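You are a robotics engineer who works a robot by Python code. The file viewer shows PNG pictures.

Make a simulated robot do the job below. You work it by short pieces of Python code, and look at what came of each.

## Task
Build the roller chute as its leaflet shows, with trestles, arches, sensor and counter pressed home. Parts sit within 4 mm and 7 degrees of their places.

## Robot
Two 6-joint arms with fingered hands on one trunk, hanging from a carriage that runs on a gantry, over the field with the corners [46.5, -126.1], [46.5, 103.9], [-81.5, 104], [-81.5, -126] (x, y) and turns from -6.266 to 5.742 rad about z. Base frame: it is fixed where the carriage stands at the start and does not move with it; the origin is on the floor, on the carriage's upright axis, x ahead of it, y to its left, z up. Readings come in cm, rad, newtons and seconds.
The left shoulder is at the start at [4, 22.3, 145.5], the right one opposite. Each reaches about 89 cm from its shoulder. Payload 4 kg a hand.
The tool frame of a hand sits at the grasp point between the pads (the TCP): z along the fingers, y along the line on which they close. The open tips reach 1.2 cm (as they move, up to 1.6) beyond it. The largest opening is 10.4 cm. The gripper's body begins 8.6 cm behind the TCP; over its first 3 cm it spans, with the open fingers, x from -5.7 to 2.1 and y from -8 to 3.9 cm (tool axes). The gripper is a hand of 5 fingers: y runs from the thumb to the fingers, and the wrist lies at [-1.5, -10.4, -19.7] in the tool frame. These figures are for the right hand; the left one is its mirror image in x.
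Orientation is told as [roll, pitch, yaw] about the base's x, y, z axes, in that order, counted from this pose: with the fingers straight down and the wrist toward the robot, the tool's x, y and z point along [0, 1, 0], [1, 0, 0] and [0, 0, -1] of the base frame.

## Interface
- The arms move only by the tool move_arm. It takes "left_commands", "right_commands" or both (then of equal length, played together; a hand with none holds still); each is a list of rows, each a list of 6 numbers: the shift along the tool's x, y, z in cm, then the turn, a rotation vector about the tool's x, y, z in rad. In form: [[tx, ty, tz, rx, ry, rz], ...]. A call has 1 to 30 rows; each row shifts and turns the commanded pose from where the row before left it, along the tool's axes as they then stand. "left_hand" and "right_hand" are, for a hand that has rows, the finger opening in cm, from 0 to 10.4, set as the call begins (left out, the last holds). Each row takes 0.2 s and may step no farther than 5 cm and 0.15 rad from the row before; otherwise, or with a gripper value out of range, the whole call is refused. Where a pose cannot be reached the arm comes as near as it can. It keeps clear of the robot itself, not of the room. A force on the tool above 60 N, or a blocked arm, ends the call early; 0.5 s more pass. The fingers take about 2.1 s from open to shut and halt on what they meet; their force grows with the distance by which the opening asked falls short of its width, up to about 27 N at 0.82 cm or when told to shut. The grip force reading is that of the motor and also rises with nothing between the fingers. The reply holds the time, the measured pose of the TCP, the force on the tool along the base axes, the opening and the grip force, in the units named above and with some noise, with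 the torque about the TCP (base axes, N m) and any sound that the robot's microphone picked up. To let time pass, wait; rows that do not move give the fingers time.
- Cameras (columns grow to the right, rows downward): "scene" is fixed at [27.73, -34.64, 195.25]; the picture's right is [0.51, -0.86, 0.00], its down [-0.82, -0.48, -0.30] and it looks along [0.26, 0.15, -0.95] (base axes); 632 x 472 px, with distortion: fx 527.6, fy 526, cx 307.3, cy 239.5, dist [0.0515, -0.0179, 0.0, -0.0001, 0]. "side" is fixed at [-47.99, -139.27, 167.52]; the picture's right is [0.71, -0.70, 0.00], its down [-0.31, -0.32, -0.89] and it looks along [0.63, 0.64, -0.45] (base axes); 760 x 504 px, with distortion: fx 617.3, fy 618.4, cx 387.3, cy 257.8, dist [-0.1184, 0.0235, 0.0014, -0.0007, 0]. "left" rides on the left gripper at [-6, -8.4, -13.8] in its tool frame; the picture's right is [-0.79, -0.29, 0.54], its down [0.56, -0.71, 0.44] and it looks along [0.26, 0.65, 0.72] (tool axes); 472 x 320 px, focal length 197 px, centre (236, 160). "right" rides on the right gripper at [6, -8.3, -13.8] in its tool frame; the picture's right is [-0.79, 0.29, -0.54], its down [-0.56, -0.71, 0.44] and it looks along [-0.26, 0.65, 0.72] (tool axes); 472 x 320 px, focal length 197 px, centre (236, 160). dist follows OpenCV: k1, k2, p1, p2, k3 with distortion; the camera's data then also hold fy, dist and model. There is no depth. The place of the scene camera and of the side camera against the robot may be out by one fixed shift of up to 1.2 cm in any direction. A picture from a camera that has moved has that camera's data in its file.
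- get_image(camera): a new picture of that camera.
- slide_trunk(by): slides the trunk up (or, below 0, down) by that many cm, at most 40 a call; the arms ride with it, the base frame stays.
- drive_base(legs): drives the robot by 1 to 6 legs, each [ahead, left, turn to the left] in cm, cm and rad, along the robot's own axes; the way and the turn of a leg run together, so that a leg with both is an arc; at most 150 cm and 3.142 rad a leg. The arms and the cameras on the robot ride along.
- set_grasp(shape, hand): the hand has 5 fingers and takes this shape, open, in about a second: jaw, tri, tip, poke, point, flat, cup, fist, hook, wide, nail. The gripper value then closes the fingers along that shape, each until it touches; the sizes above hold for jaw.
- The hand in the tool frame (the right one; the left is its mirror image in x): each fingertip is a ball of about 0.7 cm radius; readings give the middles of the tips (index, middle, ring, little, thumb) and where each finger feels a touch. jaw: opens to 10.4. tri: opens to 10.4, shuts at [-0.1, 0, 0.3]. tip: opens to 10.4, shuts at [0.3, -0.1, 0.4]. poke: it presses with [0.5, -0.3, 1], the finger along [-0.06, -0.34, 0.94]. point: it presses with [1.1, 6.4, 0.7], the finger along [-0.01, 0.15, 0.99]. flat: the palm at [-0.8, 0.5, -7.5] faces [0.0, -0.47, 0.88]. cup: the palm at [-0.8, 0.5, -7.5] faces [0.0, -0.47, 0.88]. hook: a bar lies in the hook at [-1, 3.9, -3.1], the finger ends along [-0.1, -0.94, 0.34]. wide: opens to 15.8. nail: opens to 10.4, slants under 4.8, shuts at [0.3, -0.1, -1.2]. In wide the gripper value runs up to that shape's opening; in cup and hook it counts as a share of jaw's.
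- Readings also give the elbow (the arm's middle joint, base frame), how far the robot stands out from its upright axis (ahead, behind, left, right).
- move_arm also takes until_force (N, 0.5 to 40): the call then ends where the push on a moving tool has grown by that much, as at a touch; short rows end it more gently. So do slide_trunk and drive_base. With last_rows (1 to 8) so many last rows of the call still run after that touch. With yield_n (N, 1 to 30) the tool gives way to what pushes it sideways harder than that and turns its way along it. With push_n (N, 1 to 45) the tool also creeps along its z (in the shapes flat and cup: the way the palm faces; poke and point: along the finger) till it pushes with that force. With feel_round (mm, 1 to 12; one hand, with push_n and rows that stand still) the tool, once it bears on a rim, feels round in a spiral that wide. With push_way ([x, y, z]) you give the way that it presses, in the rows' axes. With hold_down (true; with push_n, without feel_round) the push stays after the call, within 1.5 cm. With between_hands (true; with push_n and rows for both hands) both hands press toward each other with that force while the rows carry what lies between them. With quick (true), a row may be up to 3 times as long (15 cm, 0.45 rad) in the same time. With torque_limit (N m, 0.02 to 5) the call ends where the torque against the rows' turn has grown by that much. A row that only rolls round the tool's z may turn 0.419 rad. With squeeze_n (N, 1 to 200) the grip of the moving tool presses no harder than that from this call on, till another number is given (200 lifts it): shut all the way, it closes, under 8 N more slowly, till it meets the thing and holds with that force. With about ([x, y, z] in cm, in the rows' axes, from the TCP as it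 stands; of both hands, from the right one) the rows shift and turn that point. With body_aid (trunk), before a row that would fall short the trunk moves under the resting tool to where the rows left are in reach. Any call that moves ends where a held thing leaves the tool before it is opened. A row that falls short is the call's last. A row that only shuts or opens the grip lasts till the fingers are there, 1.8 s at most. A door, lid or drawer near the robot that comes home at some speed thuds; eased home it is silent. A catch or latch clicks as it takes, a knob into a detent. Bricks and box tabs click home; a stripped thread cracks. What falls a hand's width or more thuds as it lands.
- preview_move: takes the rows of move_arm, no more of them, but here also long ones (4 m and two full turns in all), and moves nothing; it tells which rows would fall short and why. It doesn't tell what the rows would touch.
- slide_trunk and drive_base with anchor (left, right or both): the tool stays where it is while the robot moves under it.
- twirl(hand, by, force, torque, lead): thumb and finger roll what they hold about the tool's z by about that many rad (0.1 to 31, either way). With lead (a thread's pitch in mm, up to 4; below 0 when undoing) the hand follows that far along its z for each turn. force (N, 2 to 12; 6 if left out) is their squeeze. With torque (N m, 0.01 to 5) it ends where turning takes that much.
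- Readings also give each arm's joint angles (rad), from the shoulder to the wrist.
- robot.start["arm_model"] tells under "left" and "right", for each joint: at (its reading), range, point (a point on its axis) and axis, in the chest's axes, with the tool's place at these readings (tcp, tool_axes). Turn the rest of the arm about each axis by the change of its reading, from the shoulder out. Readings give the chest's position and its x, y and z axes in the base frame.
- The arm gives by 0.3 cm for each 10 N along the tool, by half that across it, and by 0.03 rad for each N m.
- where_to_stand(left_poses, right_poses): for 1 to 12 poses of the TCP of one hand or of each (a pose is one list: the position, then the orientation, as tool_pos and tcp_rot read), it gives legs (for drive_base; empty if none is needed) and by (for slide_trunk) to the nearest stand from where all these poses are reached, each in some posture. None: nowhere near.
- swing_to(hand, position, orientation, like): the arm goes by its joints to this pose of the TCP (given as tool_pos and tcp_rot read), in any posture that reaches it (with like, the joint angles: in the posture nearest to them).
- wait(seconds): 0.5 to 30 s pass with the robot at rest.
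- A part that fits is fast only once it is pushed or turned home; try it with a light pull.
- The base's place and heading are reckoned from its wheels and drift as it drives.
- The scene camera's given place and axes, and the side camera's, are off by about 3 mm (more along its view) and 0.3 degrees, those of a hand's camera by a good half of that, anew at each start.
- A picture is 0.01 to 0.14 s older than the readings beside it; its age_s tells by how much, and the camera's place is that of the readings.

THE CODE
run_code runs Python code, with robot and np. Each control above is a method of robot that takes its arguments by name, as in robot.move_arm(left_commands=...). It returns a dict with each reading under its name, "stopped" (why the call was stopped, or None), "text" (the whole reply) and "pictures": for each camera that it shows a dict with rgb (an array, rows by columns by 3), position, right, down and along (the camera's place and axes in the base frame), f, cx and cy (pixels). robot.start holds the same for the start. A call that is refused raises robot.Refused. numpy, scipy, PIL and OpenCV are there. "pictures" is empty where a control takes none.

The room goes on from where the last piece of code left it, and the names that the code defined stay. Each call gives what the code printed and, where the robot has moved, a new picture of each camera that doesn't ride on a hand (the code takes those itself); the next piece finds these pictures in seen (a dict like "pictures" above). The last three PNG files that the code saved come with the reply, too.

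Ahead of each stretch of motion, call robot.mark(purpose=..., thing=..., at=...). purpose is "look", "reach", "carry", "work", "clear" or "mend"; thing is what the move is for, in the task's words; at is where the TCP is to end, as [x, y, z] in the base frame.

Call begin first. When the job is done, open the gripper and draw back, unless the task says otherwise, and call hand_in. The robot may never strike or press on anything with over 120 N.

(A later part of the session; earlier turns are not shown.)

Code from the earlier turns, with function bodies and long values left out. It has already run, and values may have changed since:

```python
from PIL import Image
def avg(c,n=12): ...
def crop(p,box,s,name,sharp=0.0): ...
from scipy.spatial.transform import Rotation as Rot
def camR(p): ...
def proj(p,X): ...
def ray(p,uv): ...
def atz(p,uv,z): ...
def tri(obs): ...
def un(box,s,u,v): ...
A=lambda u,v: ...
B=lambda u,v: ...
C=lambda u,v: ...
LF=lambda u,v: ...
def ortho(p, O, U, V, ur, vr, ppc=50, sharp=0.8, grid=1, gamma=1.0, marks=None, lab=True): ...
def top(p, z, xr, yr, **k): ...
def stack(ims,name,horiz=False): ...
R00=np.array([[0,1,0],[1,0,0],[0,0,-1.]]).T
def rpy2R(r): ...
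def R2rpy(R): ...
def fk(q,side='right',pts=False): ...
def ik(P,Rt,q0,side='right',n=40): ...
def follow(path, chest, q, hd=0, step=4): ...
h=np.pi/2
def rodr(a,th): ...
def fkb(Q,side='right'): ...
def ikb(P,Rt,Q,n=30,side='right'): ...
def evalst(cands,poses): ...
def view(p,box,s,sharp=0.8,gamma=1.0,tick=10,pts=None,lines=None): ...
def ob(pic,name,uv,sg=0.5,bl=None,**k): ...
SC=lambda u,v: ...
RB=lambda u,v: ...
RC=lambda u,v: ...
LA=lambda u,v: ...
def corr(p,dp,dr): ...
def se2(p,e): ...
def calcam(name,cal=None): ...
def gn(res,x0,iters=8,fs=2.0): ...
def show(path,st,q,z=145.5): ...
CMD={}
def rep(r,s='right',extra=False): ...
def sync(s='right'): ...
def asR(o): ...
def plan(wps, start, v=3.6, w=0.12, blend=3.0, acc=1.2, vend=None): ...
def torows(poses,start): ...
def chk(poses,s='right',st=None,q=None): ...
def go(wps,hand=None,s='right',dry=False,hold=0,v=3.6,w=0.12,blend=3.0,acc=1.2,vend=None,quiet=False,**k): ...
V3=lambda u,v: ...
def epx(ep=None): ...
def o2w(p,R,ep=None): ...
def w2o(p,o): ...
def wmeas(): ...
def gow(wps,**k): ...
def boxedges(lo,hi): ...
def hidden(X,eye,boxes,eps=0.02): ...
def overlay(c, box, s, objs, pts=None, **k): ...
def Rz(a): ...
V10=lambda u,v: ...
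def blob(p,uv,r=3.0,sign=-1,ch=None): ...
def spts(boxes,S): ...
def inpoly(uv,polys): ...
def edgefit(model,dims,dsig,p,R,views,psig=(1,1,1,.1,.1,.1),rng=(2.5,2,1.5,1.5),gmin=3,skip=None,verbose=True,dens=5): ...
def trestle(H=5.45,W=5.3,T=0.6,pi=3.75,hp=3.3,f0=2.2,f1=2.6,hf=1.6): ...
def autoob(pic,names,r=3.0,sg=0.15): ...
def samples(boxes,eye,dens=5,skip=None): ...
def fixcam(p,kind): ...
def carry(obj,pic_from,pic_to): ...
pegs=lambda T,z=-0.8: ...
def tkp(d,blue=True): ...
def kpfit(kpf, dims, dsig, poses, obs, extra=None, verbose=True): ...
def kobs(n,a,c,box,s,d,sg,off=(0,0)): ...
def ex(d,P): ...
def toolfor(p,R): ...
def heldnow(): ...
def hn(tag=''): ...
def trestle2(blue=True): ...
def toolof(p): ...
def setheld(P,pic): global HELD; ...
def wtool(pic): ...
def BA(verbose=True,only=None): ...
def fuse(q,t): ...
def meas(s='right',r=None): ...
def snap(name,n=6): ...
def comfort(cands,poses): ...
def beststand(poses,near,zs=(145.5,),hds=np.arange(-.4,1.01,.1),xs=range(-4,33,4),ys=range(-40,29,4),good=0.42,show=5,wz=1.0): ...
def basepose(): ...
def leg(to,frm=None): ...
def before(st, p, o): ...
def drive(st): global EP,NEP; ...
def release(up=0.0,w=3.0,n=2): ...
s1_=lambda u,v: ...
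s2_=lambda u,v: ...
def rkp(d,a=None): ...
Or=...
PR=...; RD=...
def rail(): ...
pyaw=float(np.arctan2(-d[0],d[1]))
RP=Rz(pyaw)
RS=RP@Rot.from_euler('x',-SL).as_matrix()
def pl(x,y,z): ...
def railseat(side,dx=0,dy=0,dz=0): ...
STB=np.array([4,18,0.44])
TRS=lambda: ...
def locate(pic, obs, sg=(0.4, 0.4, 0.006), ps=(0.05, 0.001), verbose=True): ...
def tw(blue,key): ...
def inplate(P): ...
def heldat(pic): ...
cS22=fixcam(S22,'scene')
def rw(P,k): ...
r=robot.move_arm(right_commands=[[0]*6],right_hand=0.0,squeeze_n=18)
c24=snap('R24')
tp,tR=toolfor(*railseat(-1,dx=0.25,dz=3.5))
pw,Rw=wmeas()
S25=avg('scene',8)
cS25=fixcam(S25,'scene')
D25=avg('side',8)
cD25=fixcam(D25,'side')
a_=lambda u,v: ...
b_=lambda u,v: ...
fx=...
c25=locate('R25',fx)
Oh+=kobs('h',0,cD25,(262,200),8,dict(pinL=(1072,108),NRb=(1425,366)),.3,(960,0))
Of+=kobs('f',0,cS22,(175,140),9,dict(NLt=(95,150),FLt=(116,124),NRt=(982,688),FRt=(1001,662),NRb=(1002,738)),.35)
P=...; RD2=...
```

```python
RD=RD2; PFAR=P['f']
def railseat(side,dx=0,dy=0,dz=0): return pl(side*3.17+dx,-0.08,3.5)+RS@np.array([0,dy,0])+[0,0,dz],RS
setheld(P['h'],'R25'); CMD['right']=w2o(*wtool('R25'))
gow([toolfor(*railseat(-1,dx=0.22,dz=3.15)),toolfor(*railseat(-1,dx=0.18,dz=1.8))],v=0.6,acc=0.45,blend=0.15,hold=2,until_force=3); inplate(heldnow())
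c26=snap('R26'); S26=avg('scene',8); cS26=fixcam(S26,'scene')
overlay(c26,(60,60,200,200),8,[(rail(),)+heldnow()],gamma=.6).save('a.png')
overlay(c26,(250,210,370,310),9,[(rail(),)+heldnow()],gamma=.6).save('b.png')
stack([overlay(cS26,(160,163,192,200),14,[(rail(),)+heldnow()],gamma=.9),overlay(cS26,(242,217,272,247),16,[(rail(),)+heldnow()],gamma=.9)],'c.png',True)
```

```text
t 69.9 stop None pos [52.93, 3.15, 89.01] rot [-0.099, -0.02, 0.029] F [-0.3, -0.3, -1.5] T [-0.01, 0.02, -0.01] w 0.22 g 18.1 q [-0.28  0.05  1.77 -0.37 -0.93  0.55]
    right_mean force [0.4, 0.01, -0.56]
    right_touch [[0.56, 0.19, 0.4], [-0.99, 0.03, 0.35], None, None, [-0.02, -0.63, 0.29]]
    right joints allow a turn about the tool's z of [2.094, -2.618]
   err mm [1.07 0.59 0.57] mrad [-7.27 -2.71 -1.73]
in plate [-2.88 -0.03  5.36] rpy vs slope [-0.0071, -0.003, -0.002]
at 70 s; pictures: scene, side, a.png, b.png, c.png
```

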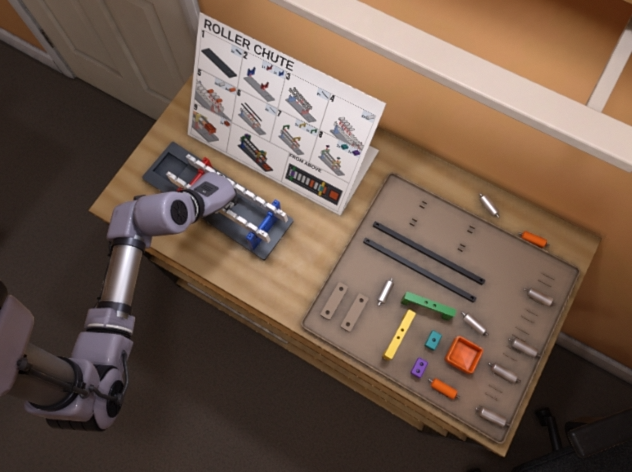

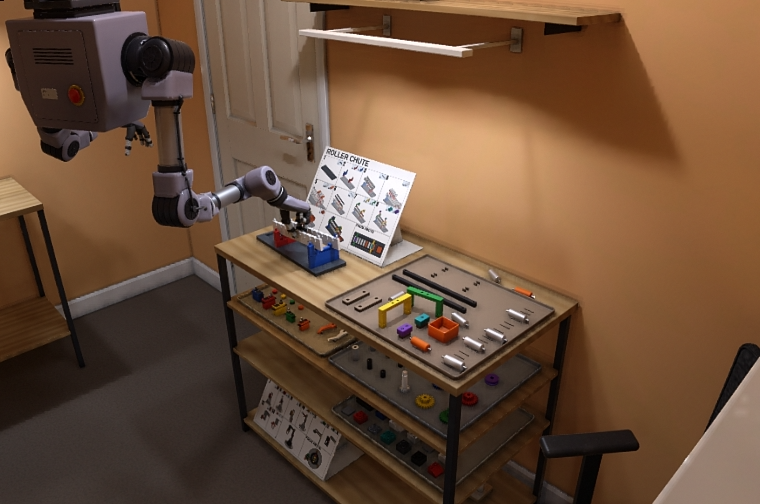

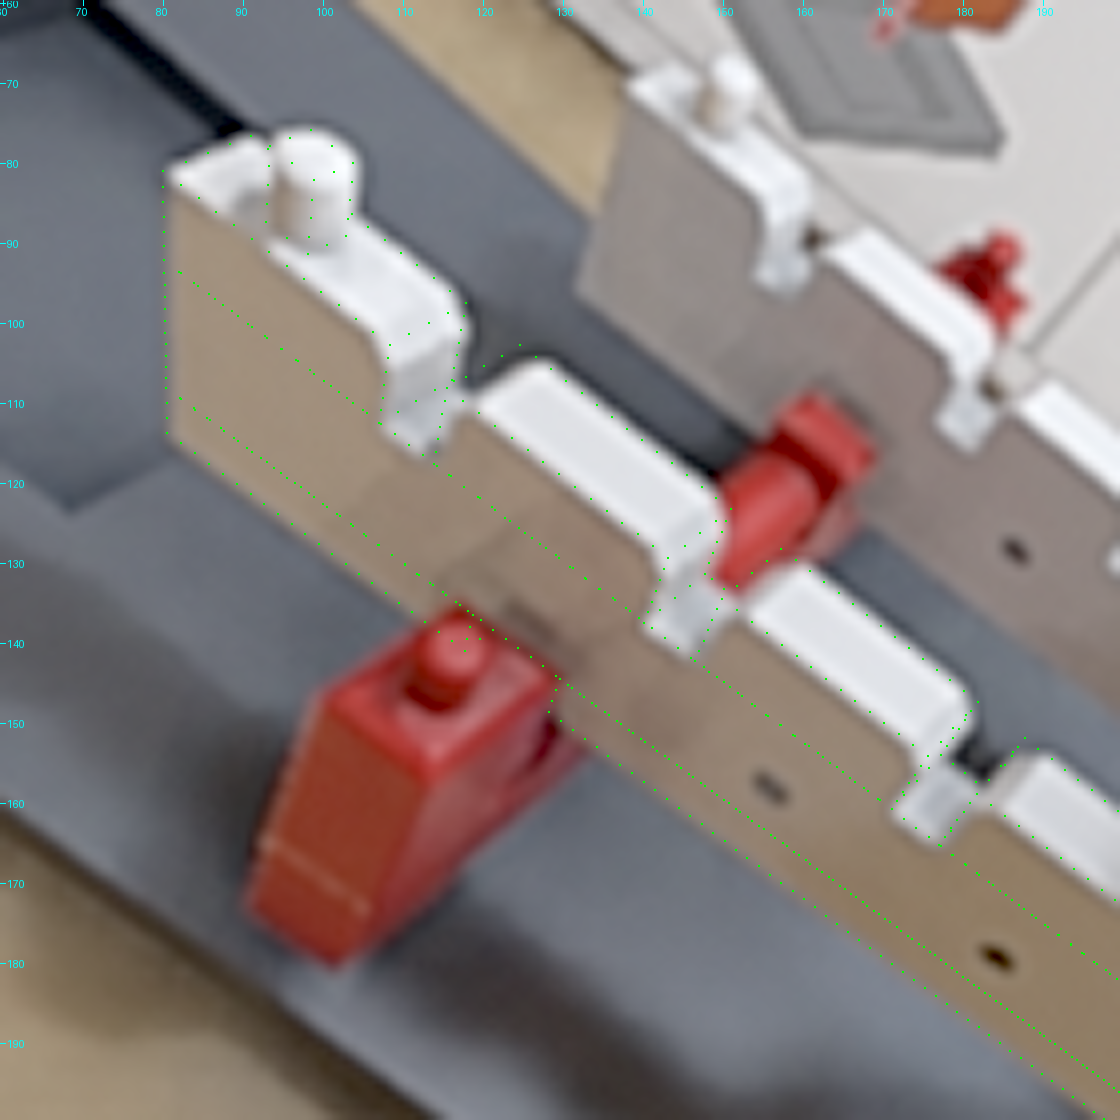

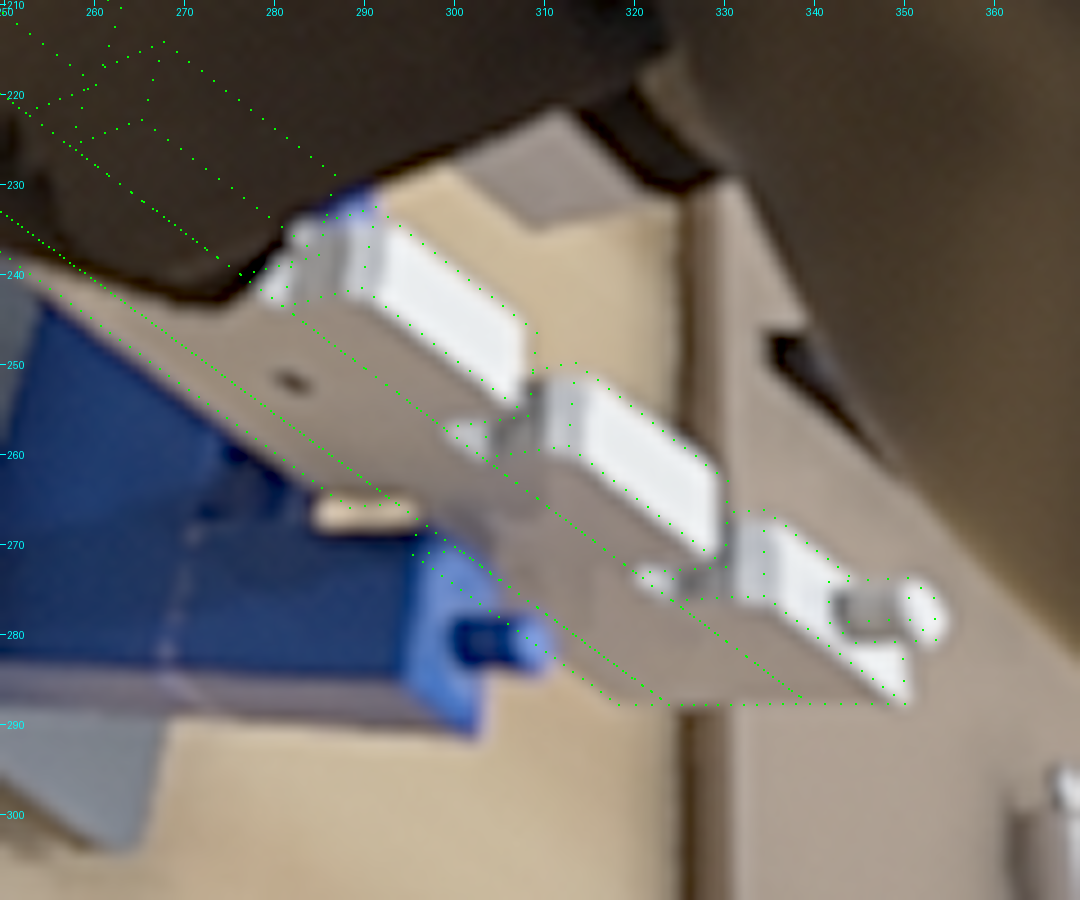

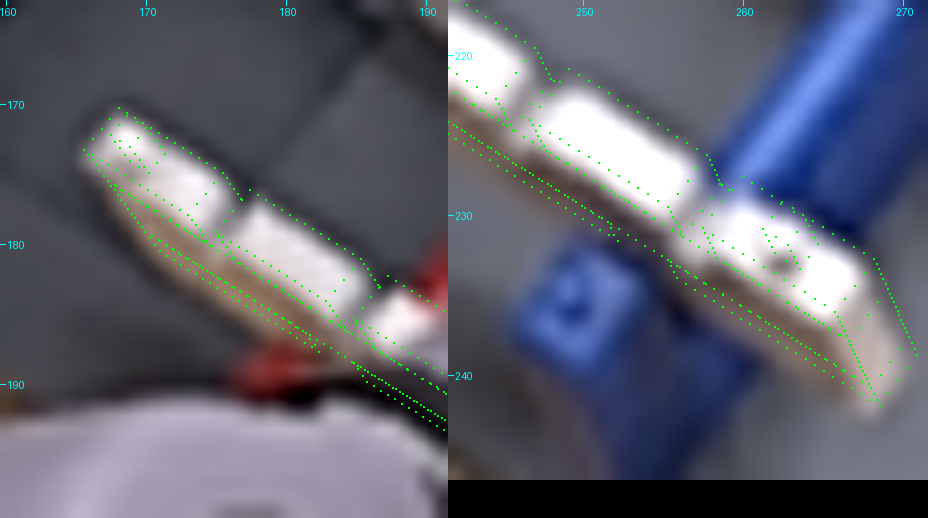

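```python
a_=lambda u,v: un((60,60),8,u,v); b_=lambda u,v: un((250,210),9,u,v)
fx=[(tw(0,k),a_(*uv),.5) for k,uv in {'pegN':(457,647),'BL':(315,697),'FL':(431,776),'FR':(561,682),'BR':(458,602)}.items()]
fx+=[(tw(1,k),b_(*uv),.5) for k,uv in {'pegN':(533,645),'BL':(400,680),'FL':(481,741),'BR':(420,530)}.items()]
c26=locate('R26',fx,sg=(.02,.02,.0005),ps=(.06,.001)); inplate(heldat('R26'))
CMD['right']=w2o(*wtool('R26'))
gow([toolfor(*railseat(-1,dx=-0.08,dz=1.6)),toolfor(*railseat(-1,dx=-0.08,dz=-0.5))],v=0.3,acc=0.25,blend=0.05,until_force=3); inplate(heldnow())
c27=snap('R27'); S27=avg('scene',8); cS27=fixcam(S27,'scene')
stack([view(c27,(60,55,190,185),6,gamma=.6),view(c27,(250,200,380,320),6,gamma=.6)],'a.png',True)
overlay(cS27,(160,145,295,255),9,[(rail(),)+railseat(-1)],gamma=.9).save('b.png')
```

```text
ep [0.1573, 0.0151, 0.0026] pic [-0.7  1.1  0.3  0.2  0.3 -0.1] res (-0.2,0.2) (0.8,-0.1) (0.0,0.8) (-0.5,-0.2) (-0.0,-0.3) (-0.6,0.2) (0.3,0.5) (-0.9,-0.0) (0.5,-0.6)
in plate [-2.96 -0.06  5.25] rpy vs slope [-0.0069, -0.0027, -0.0021]
t 71.7 stop stopped in row 7 (right hand): the force on the tool changed by as much as was asked; the commanded pose now lies on the row's line, as far along as the tool got pos [52.82, 3.03, 87.86] rot [-0.094, -0.018, 0.031] F [2.4, 0.4, -1.3] T [0.01, -0.02, 0.03] w 0.18 g 17.4 q [-0.28  0.05  1.74 -0.36 -0.9   0.56]
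    right_touch [[0.61, 0.33, 0.39], [-1.01, 0.02, 0.37], None, None, [-0.04, -0.56, 0.28]]
    right joints allow a turn about the tool's z of [2.269, -2.618]
    stopped in row 7 (right hand) the force on the tool changed by as much as was asked; the commanded pose now lies on the row's line, as far along as the tool got
in plate [-3.18 -0.18  4.25] rpy vs slope [-0.0, 0.0038, -0.0021]
at 72 s; pictures: scene, side, a.png, b.png
```

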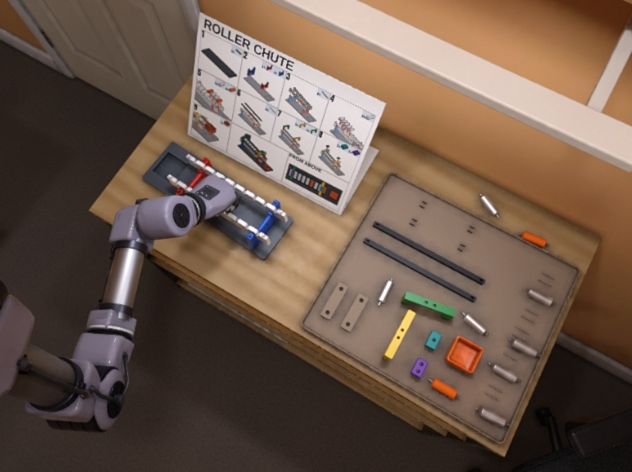

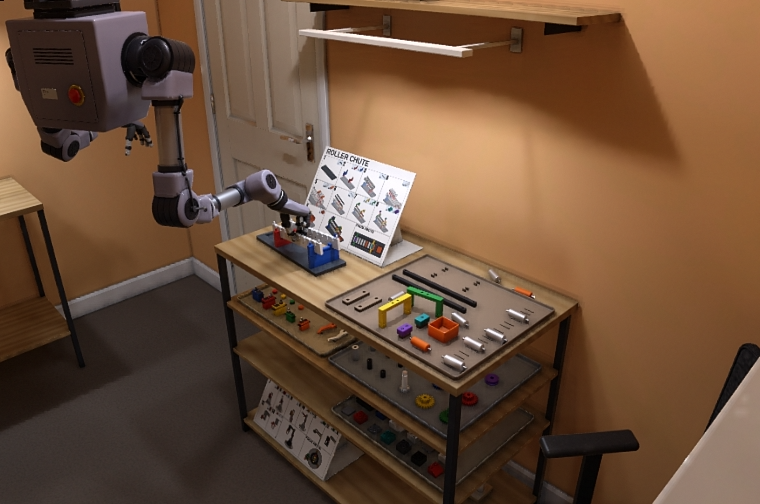

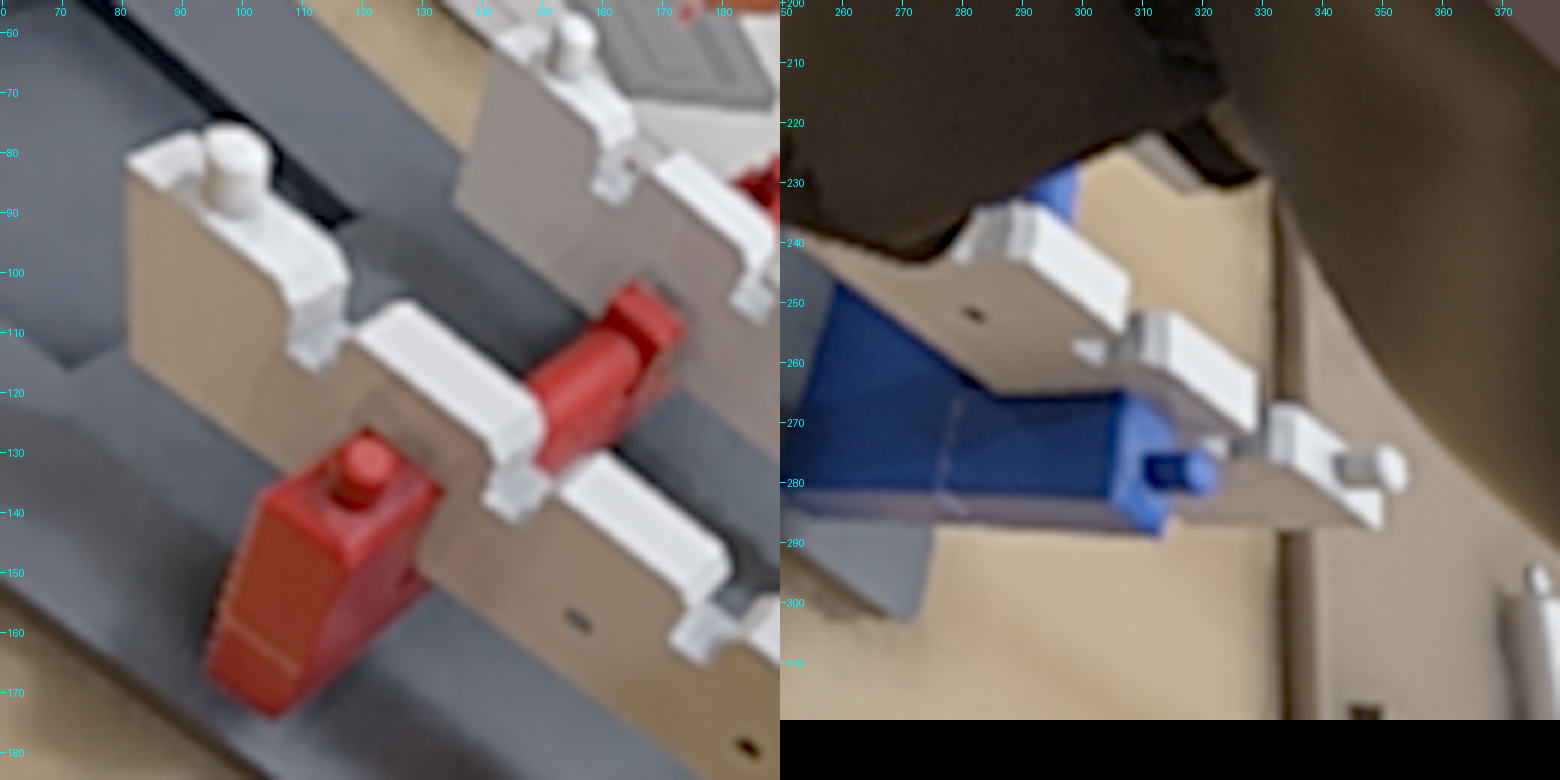

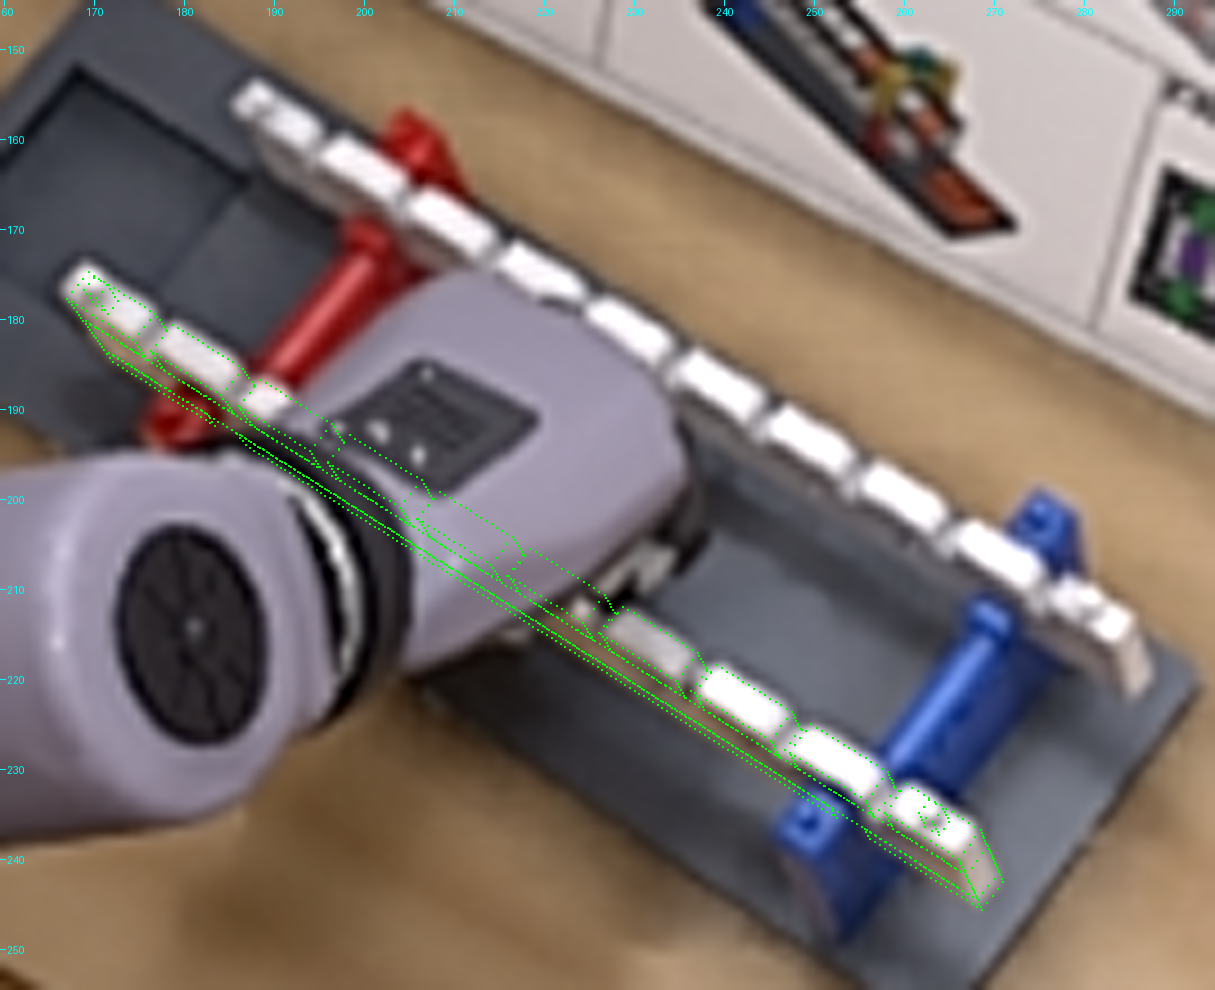

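```python
sync(); p,R=meas()
go([(p+0.04*RP[:,0]+[0,0.04,-0.2],R),(p+0.04*RP[:,0]+[0,0.04,-1.2],R)],v=0.25,acc=0.25,blend=0.02,until_force=4); inplate(heldnow())
c28=snap('R28'); S28=avg('scene',8); cS28=fixcam(S28,'scene')
stack([overlay(c28,(60,45,190,175),6,[(rail(),)+railseat(-1)],gamma=.6),overlay(c28,(250,200,380,320),6,[(rail(),)+railseat(-1)],gamma=.6)],'a.png',True)
```

```text
t 73.3 stop stopped in row 5 (right hand): the force on the tool changed by as much as was asked; the commanded pose now lies on the row's line, as far along as the tool got pos [52.8, 3.29, 87.02] rot [-0.094, -0.016, 0.031] F [3.0, 0.4, 0.9] T [0.0, -0.03, -0.04] w 0.26 g 17.9 q [-0.28  0.05  1.7  -0.38 -0.88  0.57]
    right_touch [[0.58, 0.2, 0.25], [-1.05, 0.11, 0.25], None, None, [-0.02, -0.58, 0.3]]
    right joints allow a turn about the tool's z of [2.443, -2.793]
    stopped in row 5 (right hand) the force on the tool changed by as much as was asked; the commanded pose now lies on the row's line, as far along as the tool got
in plate [-3.17 -0.02  3.5 ] rpy vs slope [0.0005, 0.0019, -0.0009]
at 73 s; pictures: scene, side, a.png
```

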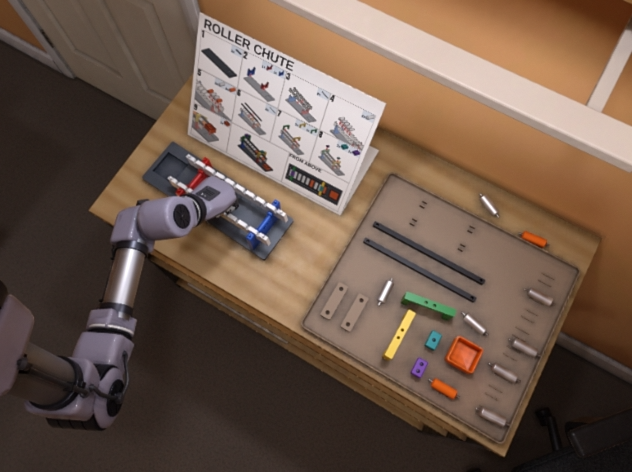

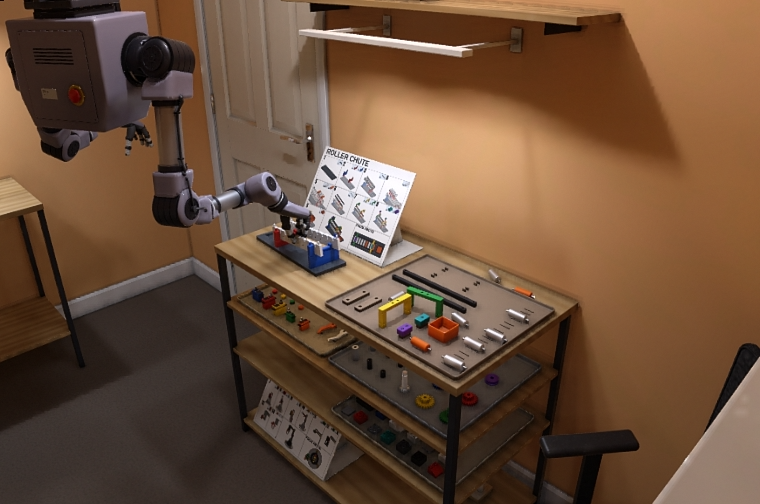

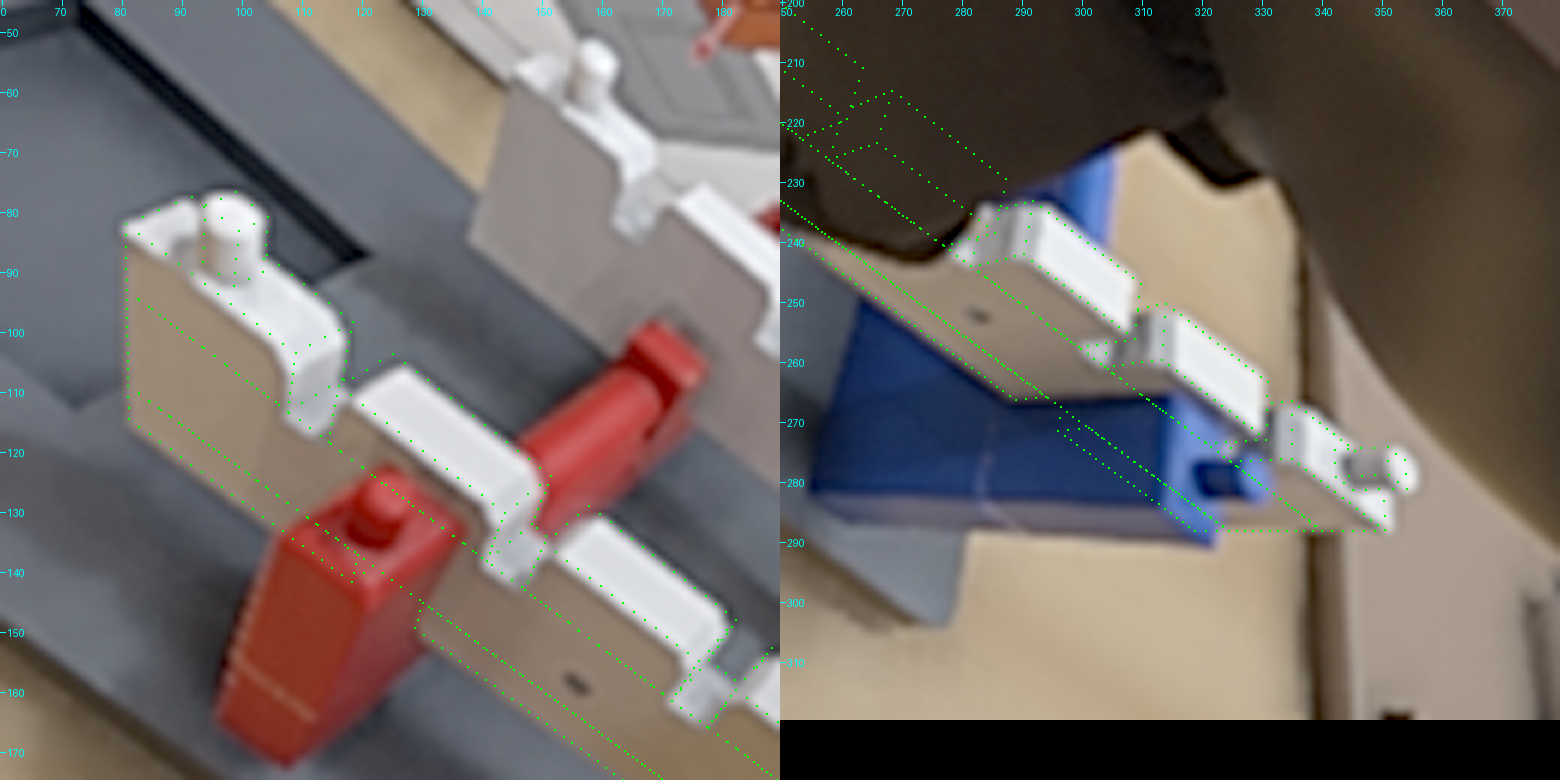

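```python
cS=calcam('S0')
guess={'A':(56.3,-36.6),'B':(59.7,-56.3),'O1':(44.7,-56.6),'C':(44.8,-67.3),'D':(53.8,-65.9),'E':(60.6,-67.3),'F':(72.2,-65.8),'O2':(83.9,-59.5),'G':(86.1,-47.4)}
ims=[top(cS,81.35,(round(x)-4.5,round(x)+4.5),(round(y)-4.5,round(y)+4.5),ppc=55,sharp=.5) for x,y in guess.values()]
rows=[]
for i in range(3):
    o=Image.new('RGB',(1485,495)); [o.paste(ims[3*i+j],(495*j,0)) for j in range(3)]; rows.append(o)
stack(rows,'a.png')
view(calcam('R9'),(205,260,285,315),14,gamma=.8).save('b.png')
```

```text
at 73 s; pictures: a.png, b.png
```

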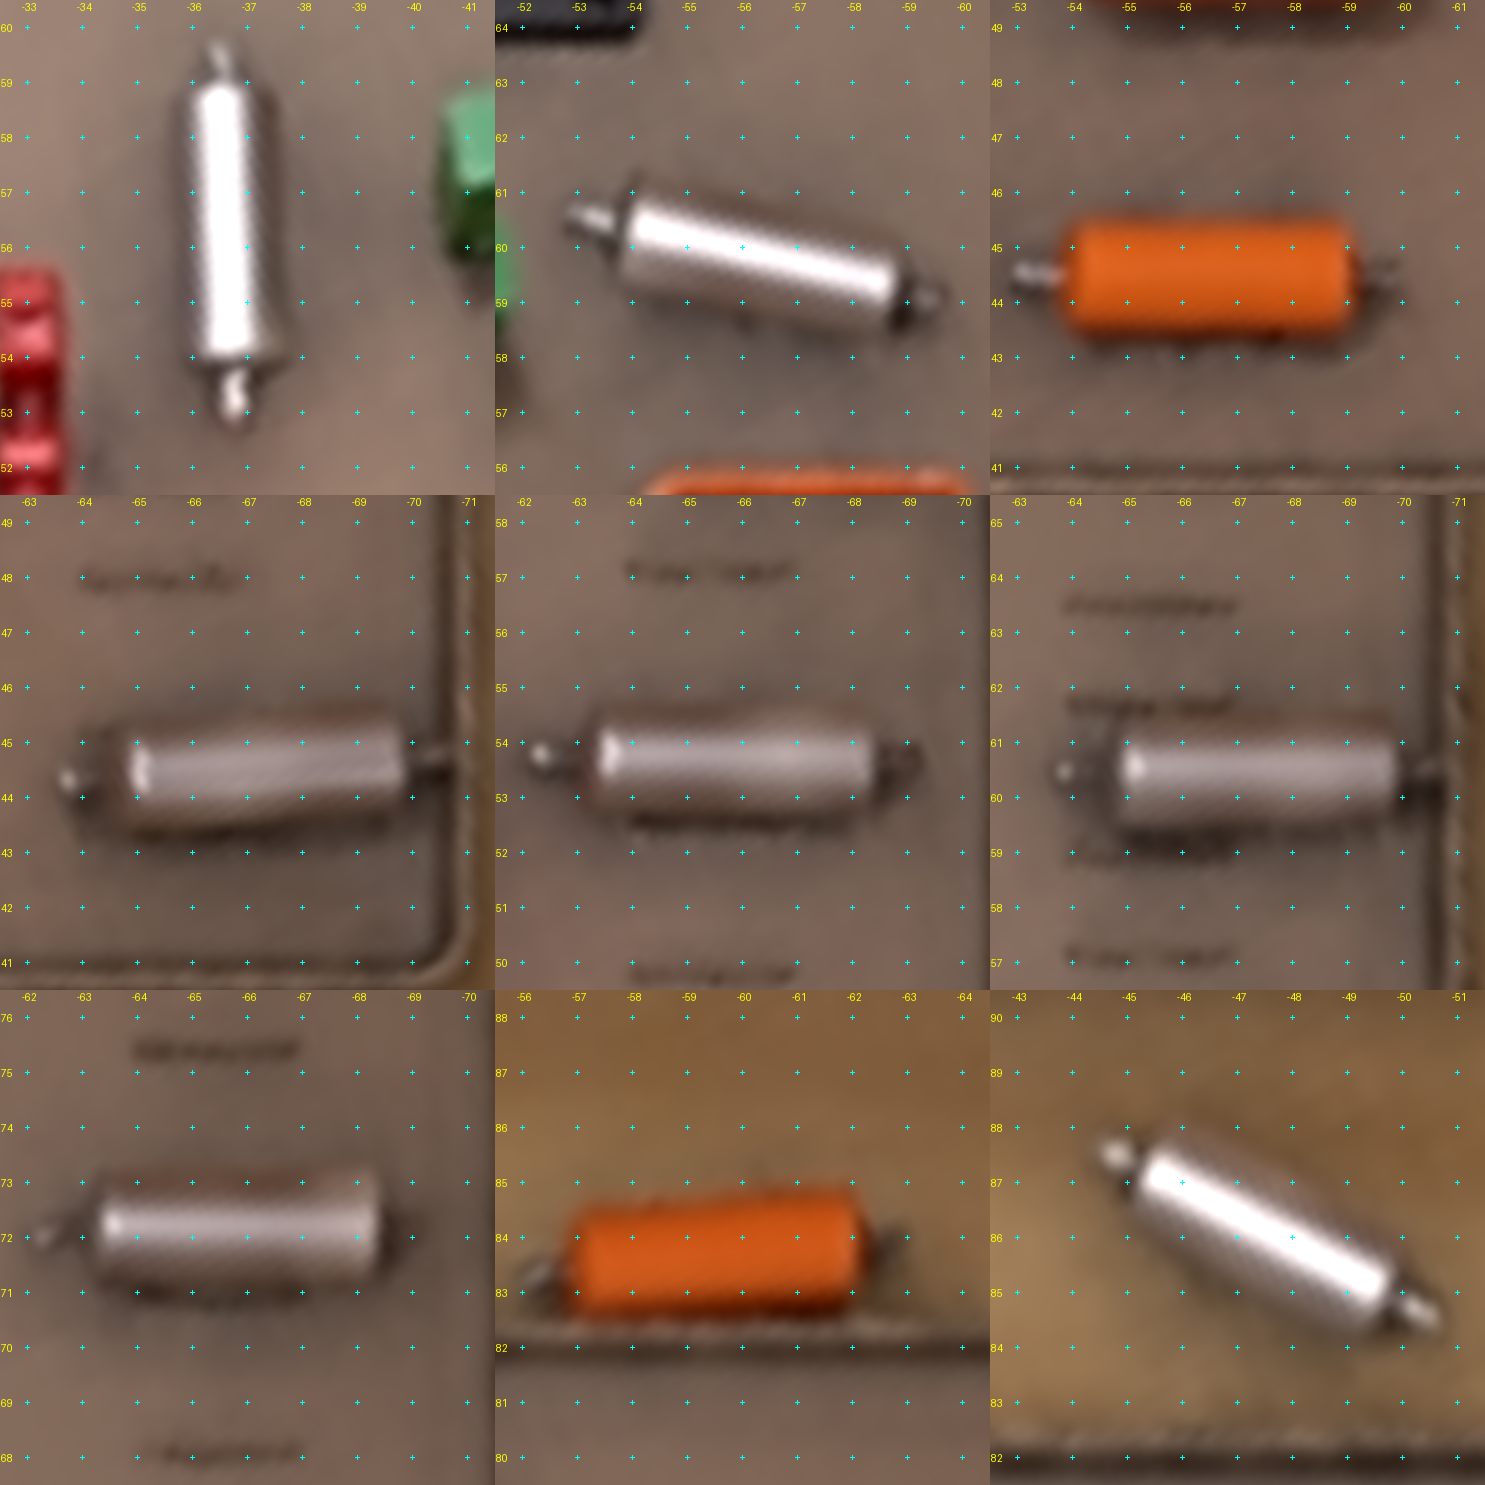

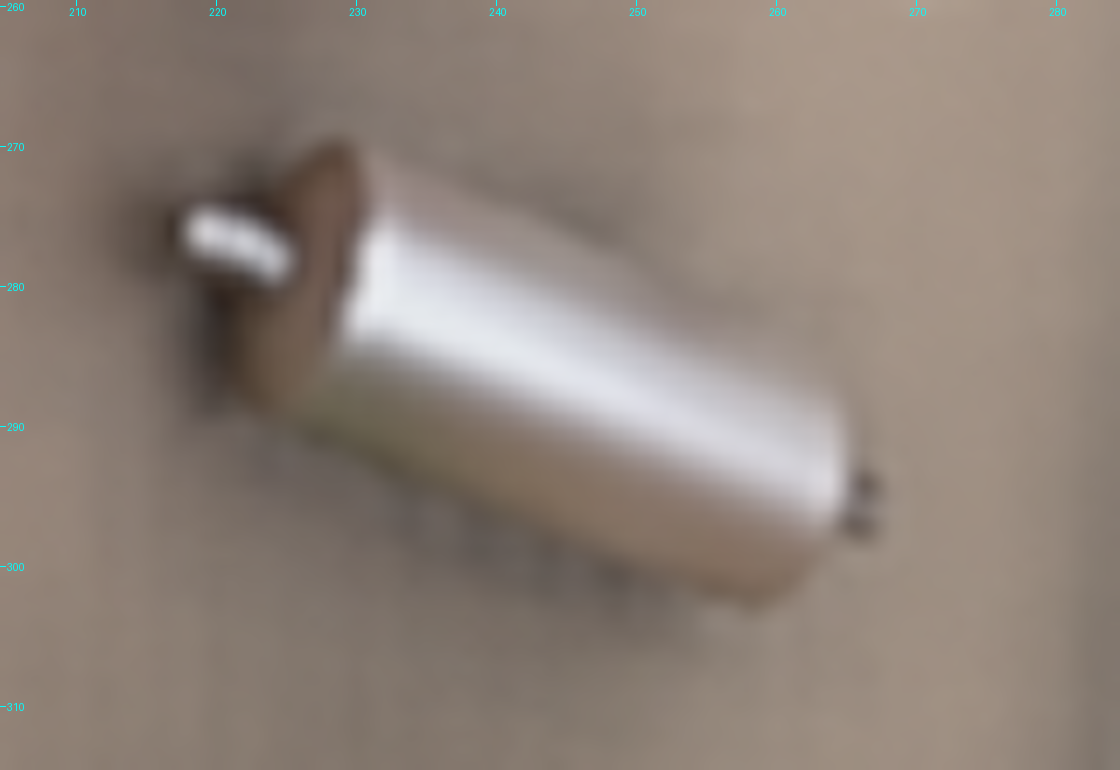

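```python
Rx=lambda a: Rot.from_euler('x',a).as_matrix(); Ry=lambda a: Rot.from_euler('y',a).as_matrix()
ROL={'A':(56.25,-36.65,81.37,h+0.043),'B':(59.83,-56.25,81.37,-0.225),'O1':(44.48,-56.45,81.37,-0.02),'C':(44.45,-67.15,81.37,0.045),'D':(53.7,-65.7,81.37,-0.015),'E':(60.47,-67.2,81.37,0.0),'F':(72.1,-65.65,81.37,0.015),'O2':(83.75,-59.55,81.17,0.08),'G':(86.18,-47.63,81.17,-0.46)}
PT_={'A':-0.26,'O2':0.2,'G':0.15}
def toolR(yaw,tilt): return rpy2R([0,0,yaw])@Rx(-tilt)   # tilt>0: fingers higher than the thumb
print(toolR(0,0.3))
def slot(i,hh=0): return railseat(0)[0]+RS@np.array([0,(i-5)*RD['P'],RD['H']-0.8+hh])
TILT=-0.53
Rpl=toolR(h+pyaw,TILT); print(Rpl,R2rpy(Rpl),slot(1),slot(9))
pp=[(slot(i)+[0,0,z],list(R2rpy(Rpl))) for i in(1,5,9) for z in(0,7)]
beststand(pp,(8,-15,.1),good=0.45,show=8)
```

```text
[[ 0.    0.96  0.3 ]
 [ 1.    0.    0.  ]
 [ 0.    0.3  -0.96]]
[[-1.    0.06 -0.03]
 [ 0.07  0.86 -0.5 ]
 [ 0.   -0.51 -0.86]] [0.   0.53 1.5 ] [55.04 -7.97 88.71] [56.57 14.37 86.45]
[ -4.   -4.    1.  145.5] 0.43 47.8
[ -4.    0.    1.  145.5] 0.42 50.7
[ -4.   -8.    1.  145.5] 0.38 45.4
[  0.   -4.    1.  145.5] 0.38 45.1
[ -4.    0.    0.9 145.5] 0.39 47.2
[ -4.    4.    0.9 145.5] 0.39 50.5
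[ -4.    8.    0.8 145.5] 0.38 50.4
[ -4.   -4.    0.9 145.5] 0.36 44.3
at 73 s; pictures: none, as the robot has not moved
```

```python
for tl in (-0.53,-0.45):
  Rpl=toolR(h+pyaw,tl); pp=[(slot(i)+[0,0,z],list(R2rpy(Rpl))) for i in(1,9) for z in(0.5,6)]
  for st in [(4,0,.44,145.5),(4,8,.44,145.5),(0,0,.6,145.5),(0,-4,.8,145.5),(-4,-4,1,145.5),(0,4,.44,145.5)]:
    M,QQ=evalst(np.array([st]),pp); print(tl,st,M[0]); print('    ',QQ[0,0],QQ[1,0],QQ[3,0])
Rpl=toolR(h+pyaw,0.33); pp=[(slot(i)+[0,0,z],list(R2rpy(Rpl))) for i in(1,5) for z in(0.5,6)]
for st in [(4,0,.44,145.5),(4,-8,.3,145.5),(8,0,.2,145.5)]:
    M,QQ=evalst(np.array([st]),pp); print(st,M[0]); print('    ',QQ[0,0],QQ[1,0],QQ[3,0])
```

```text
-0.53 (4, 0, 0.44, 145.5) [0.4  0.23 0.09 0.05]
     [ 0.19  0.01  1.47  0.11 -1.61 -1.06] [ 0.2   0.01  1.64  0.11 -1.78 -1.04] [ 0.59 -0.35  0.89 -0.2  -1.43 -0.86]
-0.53 (4, 8, 0.44, 145.5) [0.4  0.24 0.18 0.15]
     [ 0.09  0.2   1.57  0.31 -1.61 -1.06] [ 0.09  0.24  1.74  0.35 -1.77 -1.  ] [ 0.43 -0.25  1.19 -0.13 -1.57 -0.97]
-0.53 (0, 0, 0.6, 145.5) [0.44 0.27 0.26 0.25]
     [ 0.14  0.24  1.5   0.33 -1.57 -0.92] [ 0.14  0.27  1.67  0.37 -1.73 -0.86] [ 0.59 -0.15  0.96 -0.04 -1.47 -0.82]
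-0.53 (0, -4, 0.8, 145.5) [0.5  0.37 0.4  0.4 ]
     [-0.03  0.41  1.63  0.49 -1.51 -0.68] [-0.05  0.49  1.81  0.57 -1.63 -0.58] [ 0.5  -0.    1.11  0.07 -1.53 -0.7 ]
-0.53 (-4, -4, 1, 145.5) [0.76 0.69 0.64 0.47]
     [-0.28  0.76  1.65  0.8  -1.25 -0.46] [-0.39  0.97  1.83  0.93 -1.23 -0.3 ] [ 0.4   0.28  1.22  0.33 -1.54 -0.6 ]
-0.53 (0, 4, 0.44, 145.5) [0.43 0.26 0.14 0.16]
     [ 0.26  0.13  1.37  0.23 -1.58 -1.08] [ 0.26  0.15  1.55  0.25 -1.75 -1.05] [ 0.64 -0.24  0.85 -0.1  -1.43 -0.91]
-0.45 (4, 0, 0.44, 145.5) [0.42 0.25 0.1  0.07]
     [ 0.16  0.05  1.52  0.22 -1.59 -1.05] [ 0.17  0.06  1.69  0.23 -1.76 -1.01] [ 0.54 -0.33  0.99 -0.13 -1.43 -0.89]
-0.45 (4, 8, 0.44, 145.5) [0.44 0.29 0.2  0.18]
     [ 0.06  0.26  1.61  0.43 -1.57 -1.04] [ 0.06  0.3   1.78  0.48 -1.72 -0.97] [ 0.4  -0.22  1.26 -0.04 -1.56 -0.99]
-0.45 (0, 0, 0.6, 145.5) [0.48 0.33 0.28 0.27]
     [ 0.11  0.28  1.54  0.44 -1.53 -0.91] [ 0.1   0.33  1.71  0.49 -1.68 -0.83] [ 0.54 -0.13  1.05  0.03 -1.47 -0.84]
-0.45 (0, -4, 0.8, 145.5) [0.58 0.48 0.42 0.42]
     [-0.08  0.47  1.67  0.59 -1.43 -0.67] [-0.1   0.56  1.84  0.67 -1.53 -0.55] [ 0.46  0.02  1.2   0.15 -1.51 -0.71]
-0.45 (-4, -4, 1, 145.5) [0.81 0.66 0.68 0.52]
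     [-0.34  0.82  1.67  0.89 -1.12 -0.45] [-0.49  1.06  1.85  1.01 -1.04 -0.27] [ 0.34  0.32  1.3   0.41 -1.49 -0.59]
-0.45 (0, 4, 0.44, 145.5) [0.45 0.29 0.2  0.18]
     [ 0.23  0.17  1.42  0.34 -1.56 -1.08] [ 0.23  0.2   1.59  0.37 -1.72 -1.02] [ 0.59 -0.23  0.95 -0.03 -1.43 -0.94]
(4, 0, 0.44, 145.5) [0.88 0.8  0.59 0.62]
     [-0.03  0.47  1.51  1.42 -1.13 -1.36] [-0.08  0.56  1.71  1.43 -1.12 -1.19] [ 0.09  0.22  1.62  1.09 -1.23 -1.15]
(4, -8, 0.3, 145.5) [0.51 0.53 0.29 0.27]
     [ 0.19  0.11  1.38  1.06 -1.29 -1.37] [ 0.16  0.13  1.59  1.03 -1.37 -1.21] [ 0.29 -0.13  1.38  0.79 -1.31 -1.26]
(8, 0, 0.2, 145.5) [0.58 0.57 0.32 0.31]
     [ 0.11  0.18  1.47  1.14 -1.37 -1.42] [ 0.08  0.21  1.67  1.14 -1.44 -1.25] [ 0.17 -0.09  1.55  0.84 -1.43 -1.29]
at 73 s; pictures: none, as the robot has not moved
```

```python
STP=np.array([1,0,0.56]); Rpl=toolR(h+pyaw,-0.5)
print(comfort(np.array([list(STP)+[145.5]]),[(slot(i)+[0,0,z],list(R2rpy(Rpl))) for i in(1,5,9) for z in(0.5,7)]))
def pickpose(n,z=0):
    x,y,zz,yaw=ROL[n]; R=toolR(yaw,PT_.get(n,0)); return np.array([x,y,zz+z])-R@np.array([0,-0.1,0.33]),R
STR={}
for n in ROL:
    pp=[(pickpose(n,z)[0],list(R2rpy(pickpose(n)[1]))) for z in(0,13)]
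    print(n,comfort(np.array([list(STP)+[145.5]]),pp))
    STR[n]=beststand(pp,STP,hds=np.arange(-.5,.7,.1),xs=range(-4,37,4),ys=range(-40,9,4),good=0.38,show=2)[:3]
HANDP=np.array([[0,0,1.1],[3.7,0,1],[-3.7,0,1],[2,4.5,-3],[-2,4.5,-3],[-5.8,4,-4],[2.2,4,-9],[-5.8,4,-9],[0,-5,-4],[8,-8.3,-13.8],[6,-11,-13.8],[-6,0,-19],[3,0,-19],[-8,-10,-20]])
def clear(P):
    # least distance to the leaflet and the wall
    P=np.atleast_2d(P); a=np.array([67.0,0,80.5]); u=np.array([15,0,26.2]); L=np.linalg.norm(u); u=u/L
    s=np.clip((P-a)@u,0,L); y=np.clip(P[:,1],-19.5,22.7); Q=a+s[:,None]*u; Q[:,1]=y
    return min(np.linalg.norm(P-Q,axis=1).min(),(91.5-P[:,0]).min())
def driveclear(b0,b1,p,R,pts=HANDP,side=1):
    X=(pts*[side,1,1])@R.T+p; Xl=(X-[b0[0],b0[1],0])@Rz(b0[2]); lg=leg(b1,b0); out=[]; pos=np.array([b0[0],b0[1],0.]); n=20
    for k in range(n):
        pos=pos+Rz(b0[2]+lg[2]*(k+.5)/n)@np.array([lg[0],lg[1],0])/n; out.append(clear(Xl@Rz(b0[2]+lg[2]*(k+1)/n).T+pos))
    return min(out+[clear(X)])
def at_stand(b_from,b_to,p,R):
    Q=Rz(b_to[2]-b_from[2]); return Q@(p-[b_from[0],b_from[1],0])+[b_to[0],b_to[1],0],Q@R
for i,n in enumerate(['A','B','C','D','E','O1','F','G','O2']):
    p,R=pickpose(n); p=p.copy(); p[2]=94.5; p0,R0_=at_stand(STR[n],STP,p,R)
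    q=slot(i+1); q[2]=94.5; q0,Q0=at_stand(STP,STR[n],q,Rpl)
    lp,lR=at_stand(np.zeros(3),STP,np.array([36,39,104.]),R00)
    print(n,STR[n],'out',p0,round(driveclear(STP,STR[n],p0,R0_),1),'back',q0,round(driveclear(STR[n],STP,q0,Q0),1),'left',round(driveclear(STP,STR[n],lp,lR,np.r_[HANDP,[[0,7.5,0],[-5,7.5,0]]],-1),1))
```

```text
[[0.43 0.23 0.37 0.31 0.22 0.2 ]]
A [[0.63 0.67]]
[  0.    0.    0.6 145.5] 0.58 2.4
[  0.    0.    0.5 145.5] 0.49 3.1
B [[-0.02 -0.08]]
[  4.  -12.    0.2 145.5] 0.38 25.0
[  4.  -16.    0.3 145.5] 0.4 25.4
O1 [[-0.43 -1.69]]
[  0.    0.    0.1 145.5] 0.37 17.1
[  0.    4.    0.1 145.5] 0.39 20.2
C [[-0.24 -0.71]]
[  0.   -8.    0.1 145.5] 0.39 24.2
[  0.  -12.    0.1 145.5] 0.39 28.1
D [[-0.37 -0.8 ]]
[  8.   -8.    0.1 145.5] 0.4 26.7
[  0.  -12.    0.2 145.5] 0.37 24.6
E [[-0.48 -0.19]]
[  8.  -12.    0.2 145.5] 0.37 26.5
[ 12.  -12.    0.1 145.5] 0.41 32.4
F [[-0.62 -0.6 ]]
[ 16.  -16.    0.2 145.5] 0.38 34.5
[ 20.  -12.    0.2 145.5] 0.37 35.1
O2 [[-0.79 -0.67]]
[ 36.   -4.   -0.  145.5] 0.39 54.8
[ 32.   -8.   -0.  145.5] 0.36 51.6
G [[-0.69 -0.32]]
[ 20.  -16.    0.6 145.5] 0.39 26.2
[ 20.  -20.    0.6 145.5] 0.46 29.0
A [0.  0.  0.6] out [ 55.74 -38.69  94.5 ] 17.5 back [54.31 -5.81 94.5 ] 12.8 left 64.4
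B [  4.  -12.    0.2] out [ 68.94 -21.73  94.5 ] 3.1 back [ 52.93 -35.95  94.5 ] 11.7 left 38.1
C [ 0.  -8.   0.1] out [ 67.18 -33.22  94.5 ] 11.3 back [ 47.7 -34.3  94.5] 12.3 left 37.7
D [ 8.  -8.   0.1] out [ 67.66 -31.37  94.5 ] 9.6 back [ 57.12 -31.88  94.5 ] 8.9 left 31.3
E [  8.  -12.    0.2] out [ 69.65 -33.14  94.5 ] 10.6 back [ 60.42 -28.31  94.5 ] 7.1 left 34.8
O1 [0.  0.  0.1] out [ 66.01 -30.79  94.5 ] 10.0 back [ 51.94 -19.05  94.5 ] 11.4 left 41.1
F [ 16.  -16.    0.2] out [ 71.09 -26.67  94.5 ] 4.1 back [ 70.74 -27.22  94.5 ] 0.2 left 26.9
G [ 20.  -16.    0.6] out [ 65.91 -34.27  94.5 ] 0.8 back [74.87 -2.22 94.5 ] 0.1 left 44.3
O2 [36. -4. -0.] out [ 70.99 -21.68  94.5 ] 2.3 back [ 90.71 -21.34  94.5 ] -9.4 left 11.0
at 73 s; pictures: none, as the robot has not moved
```

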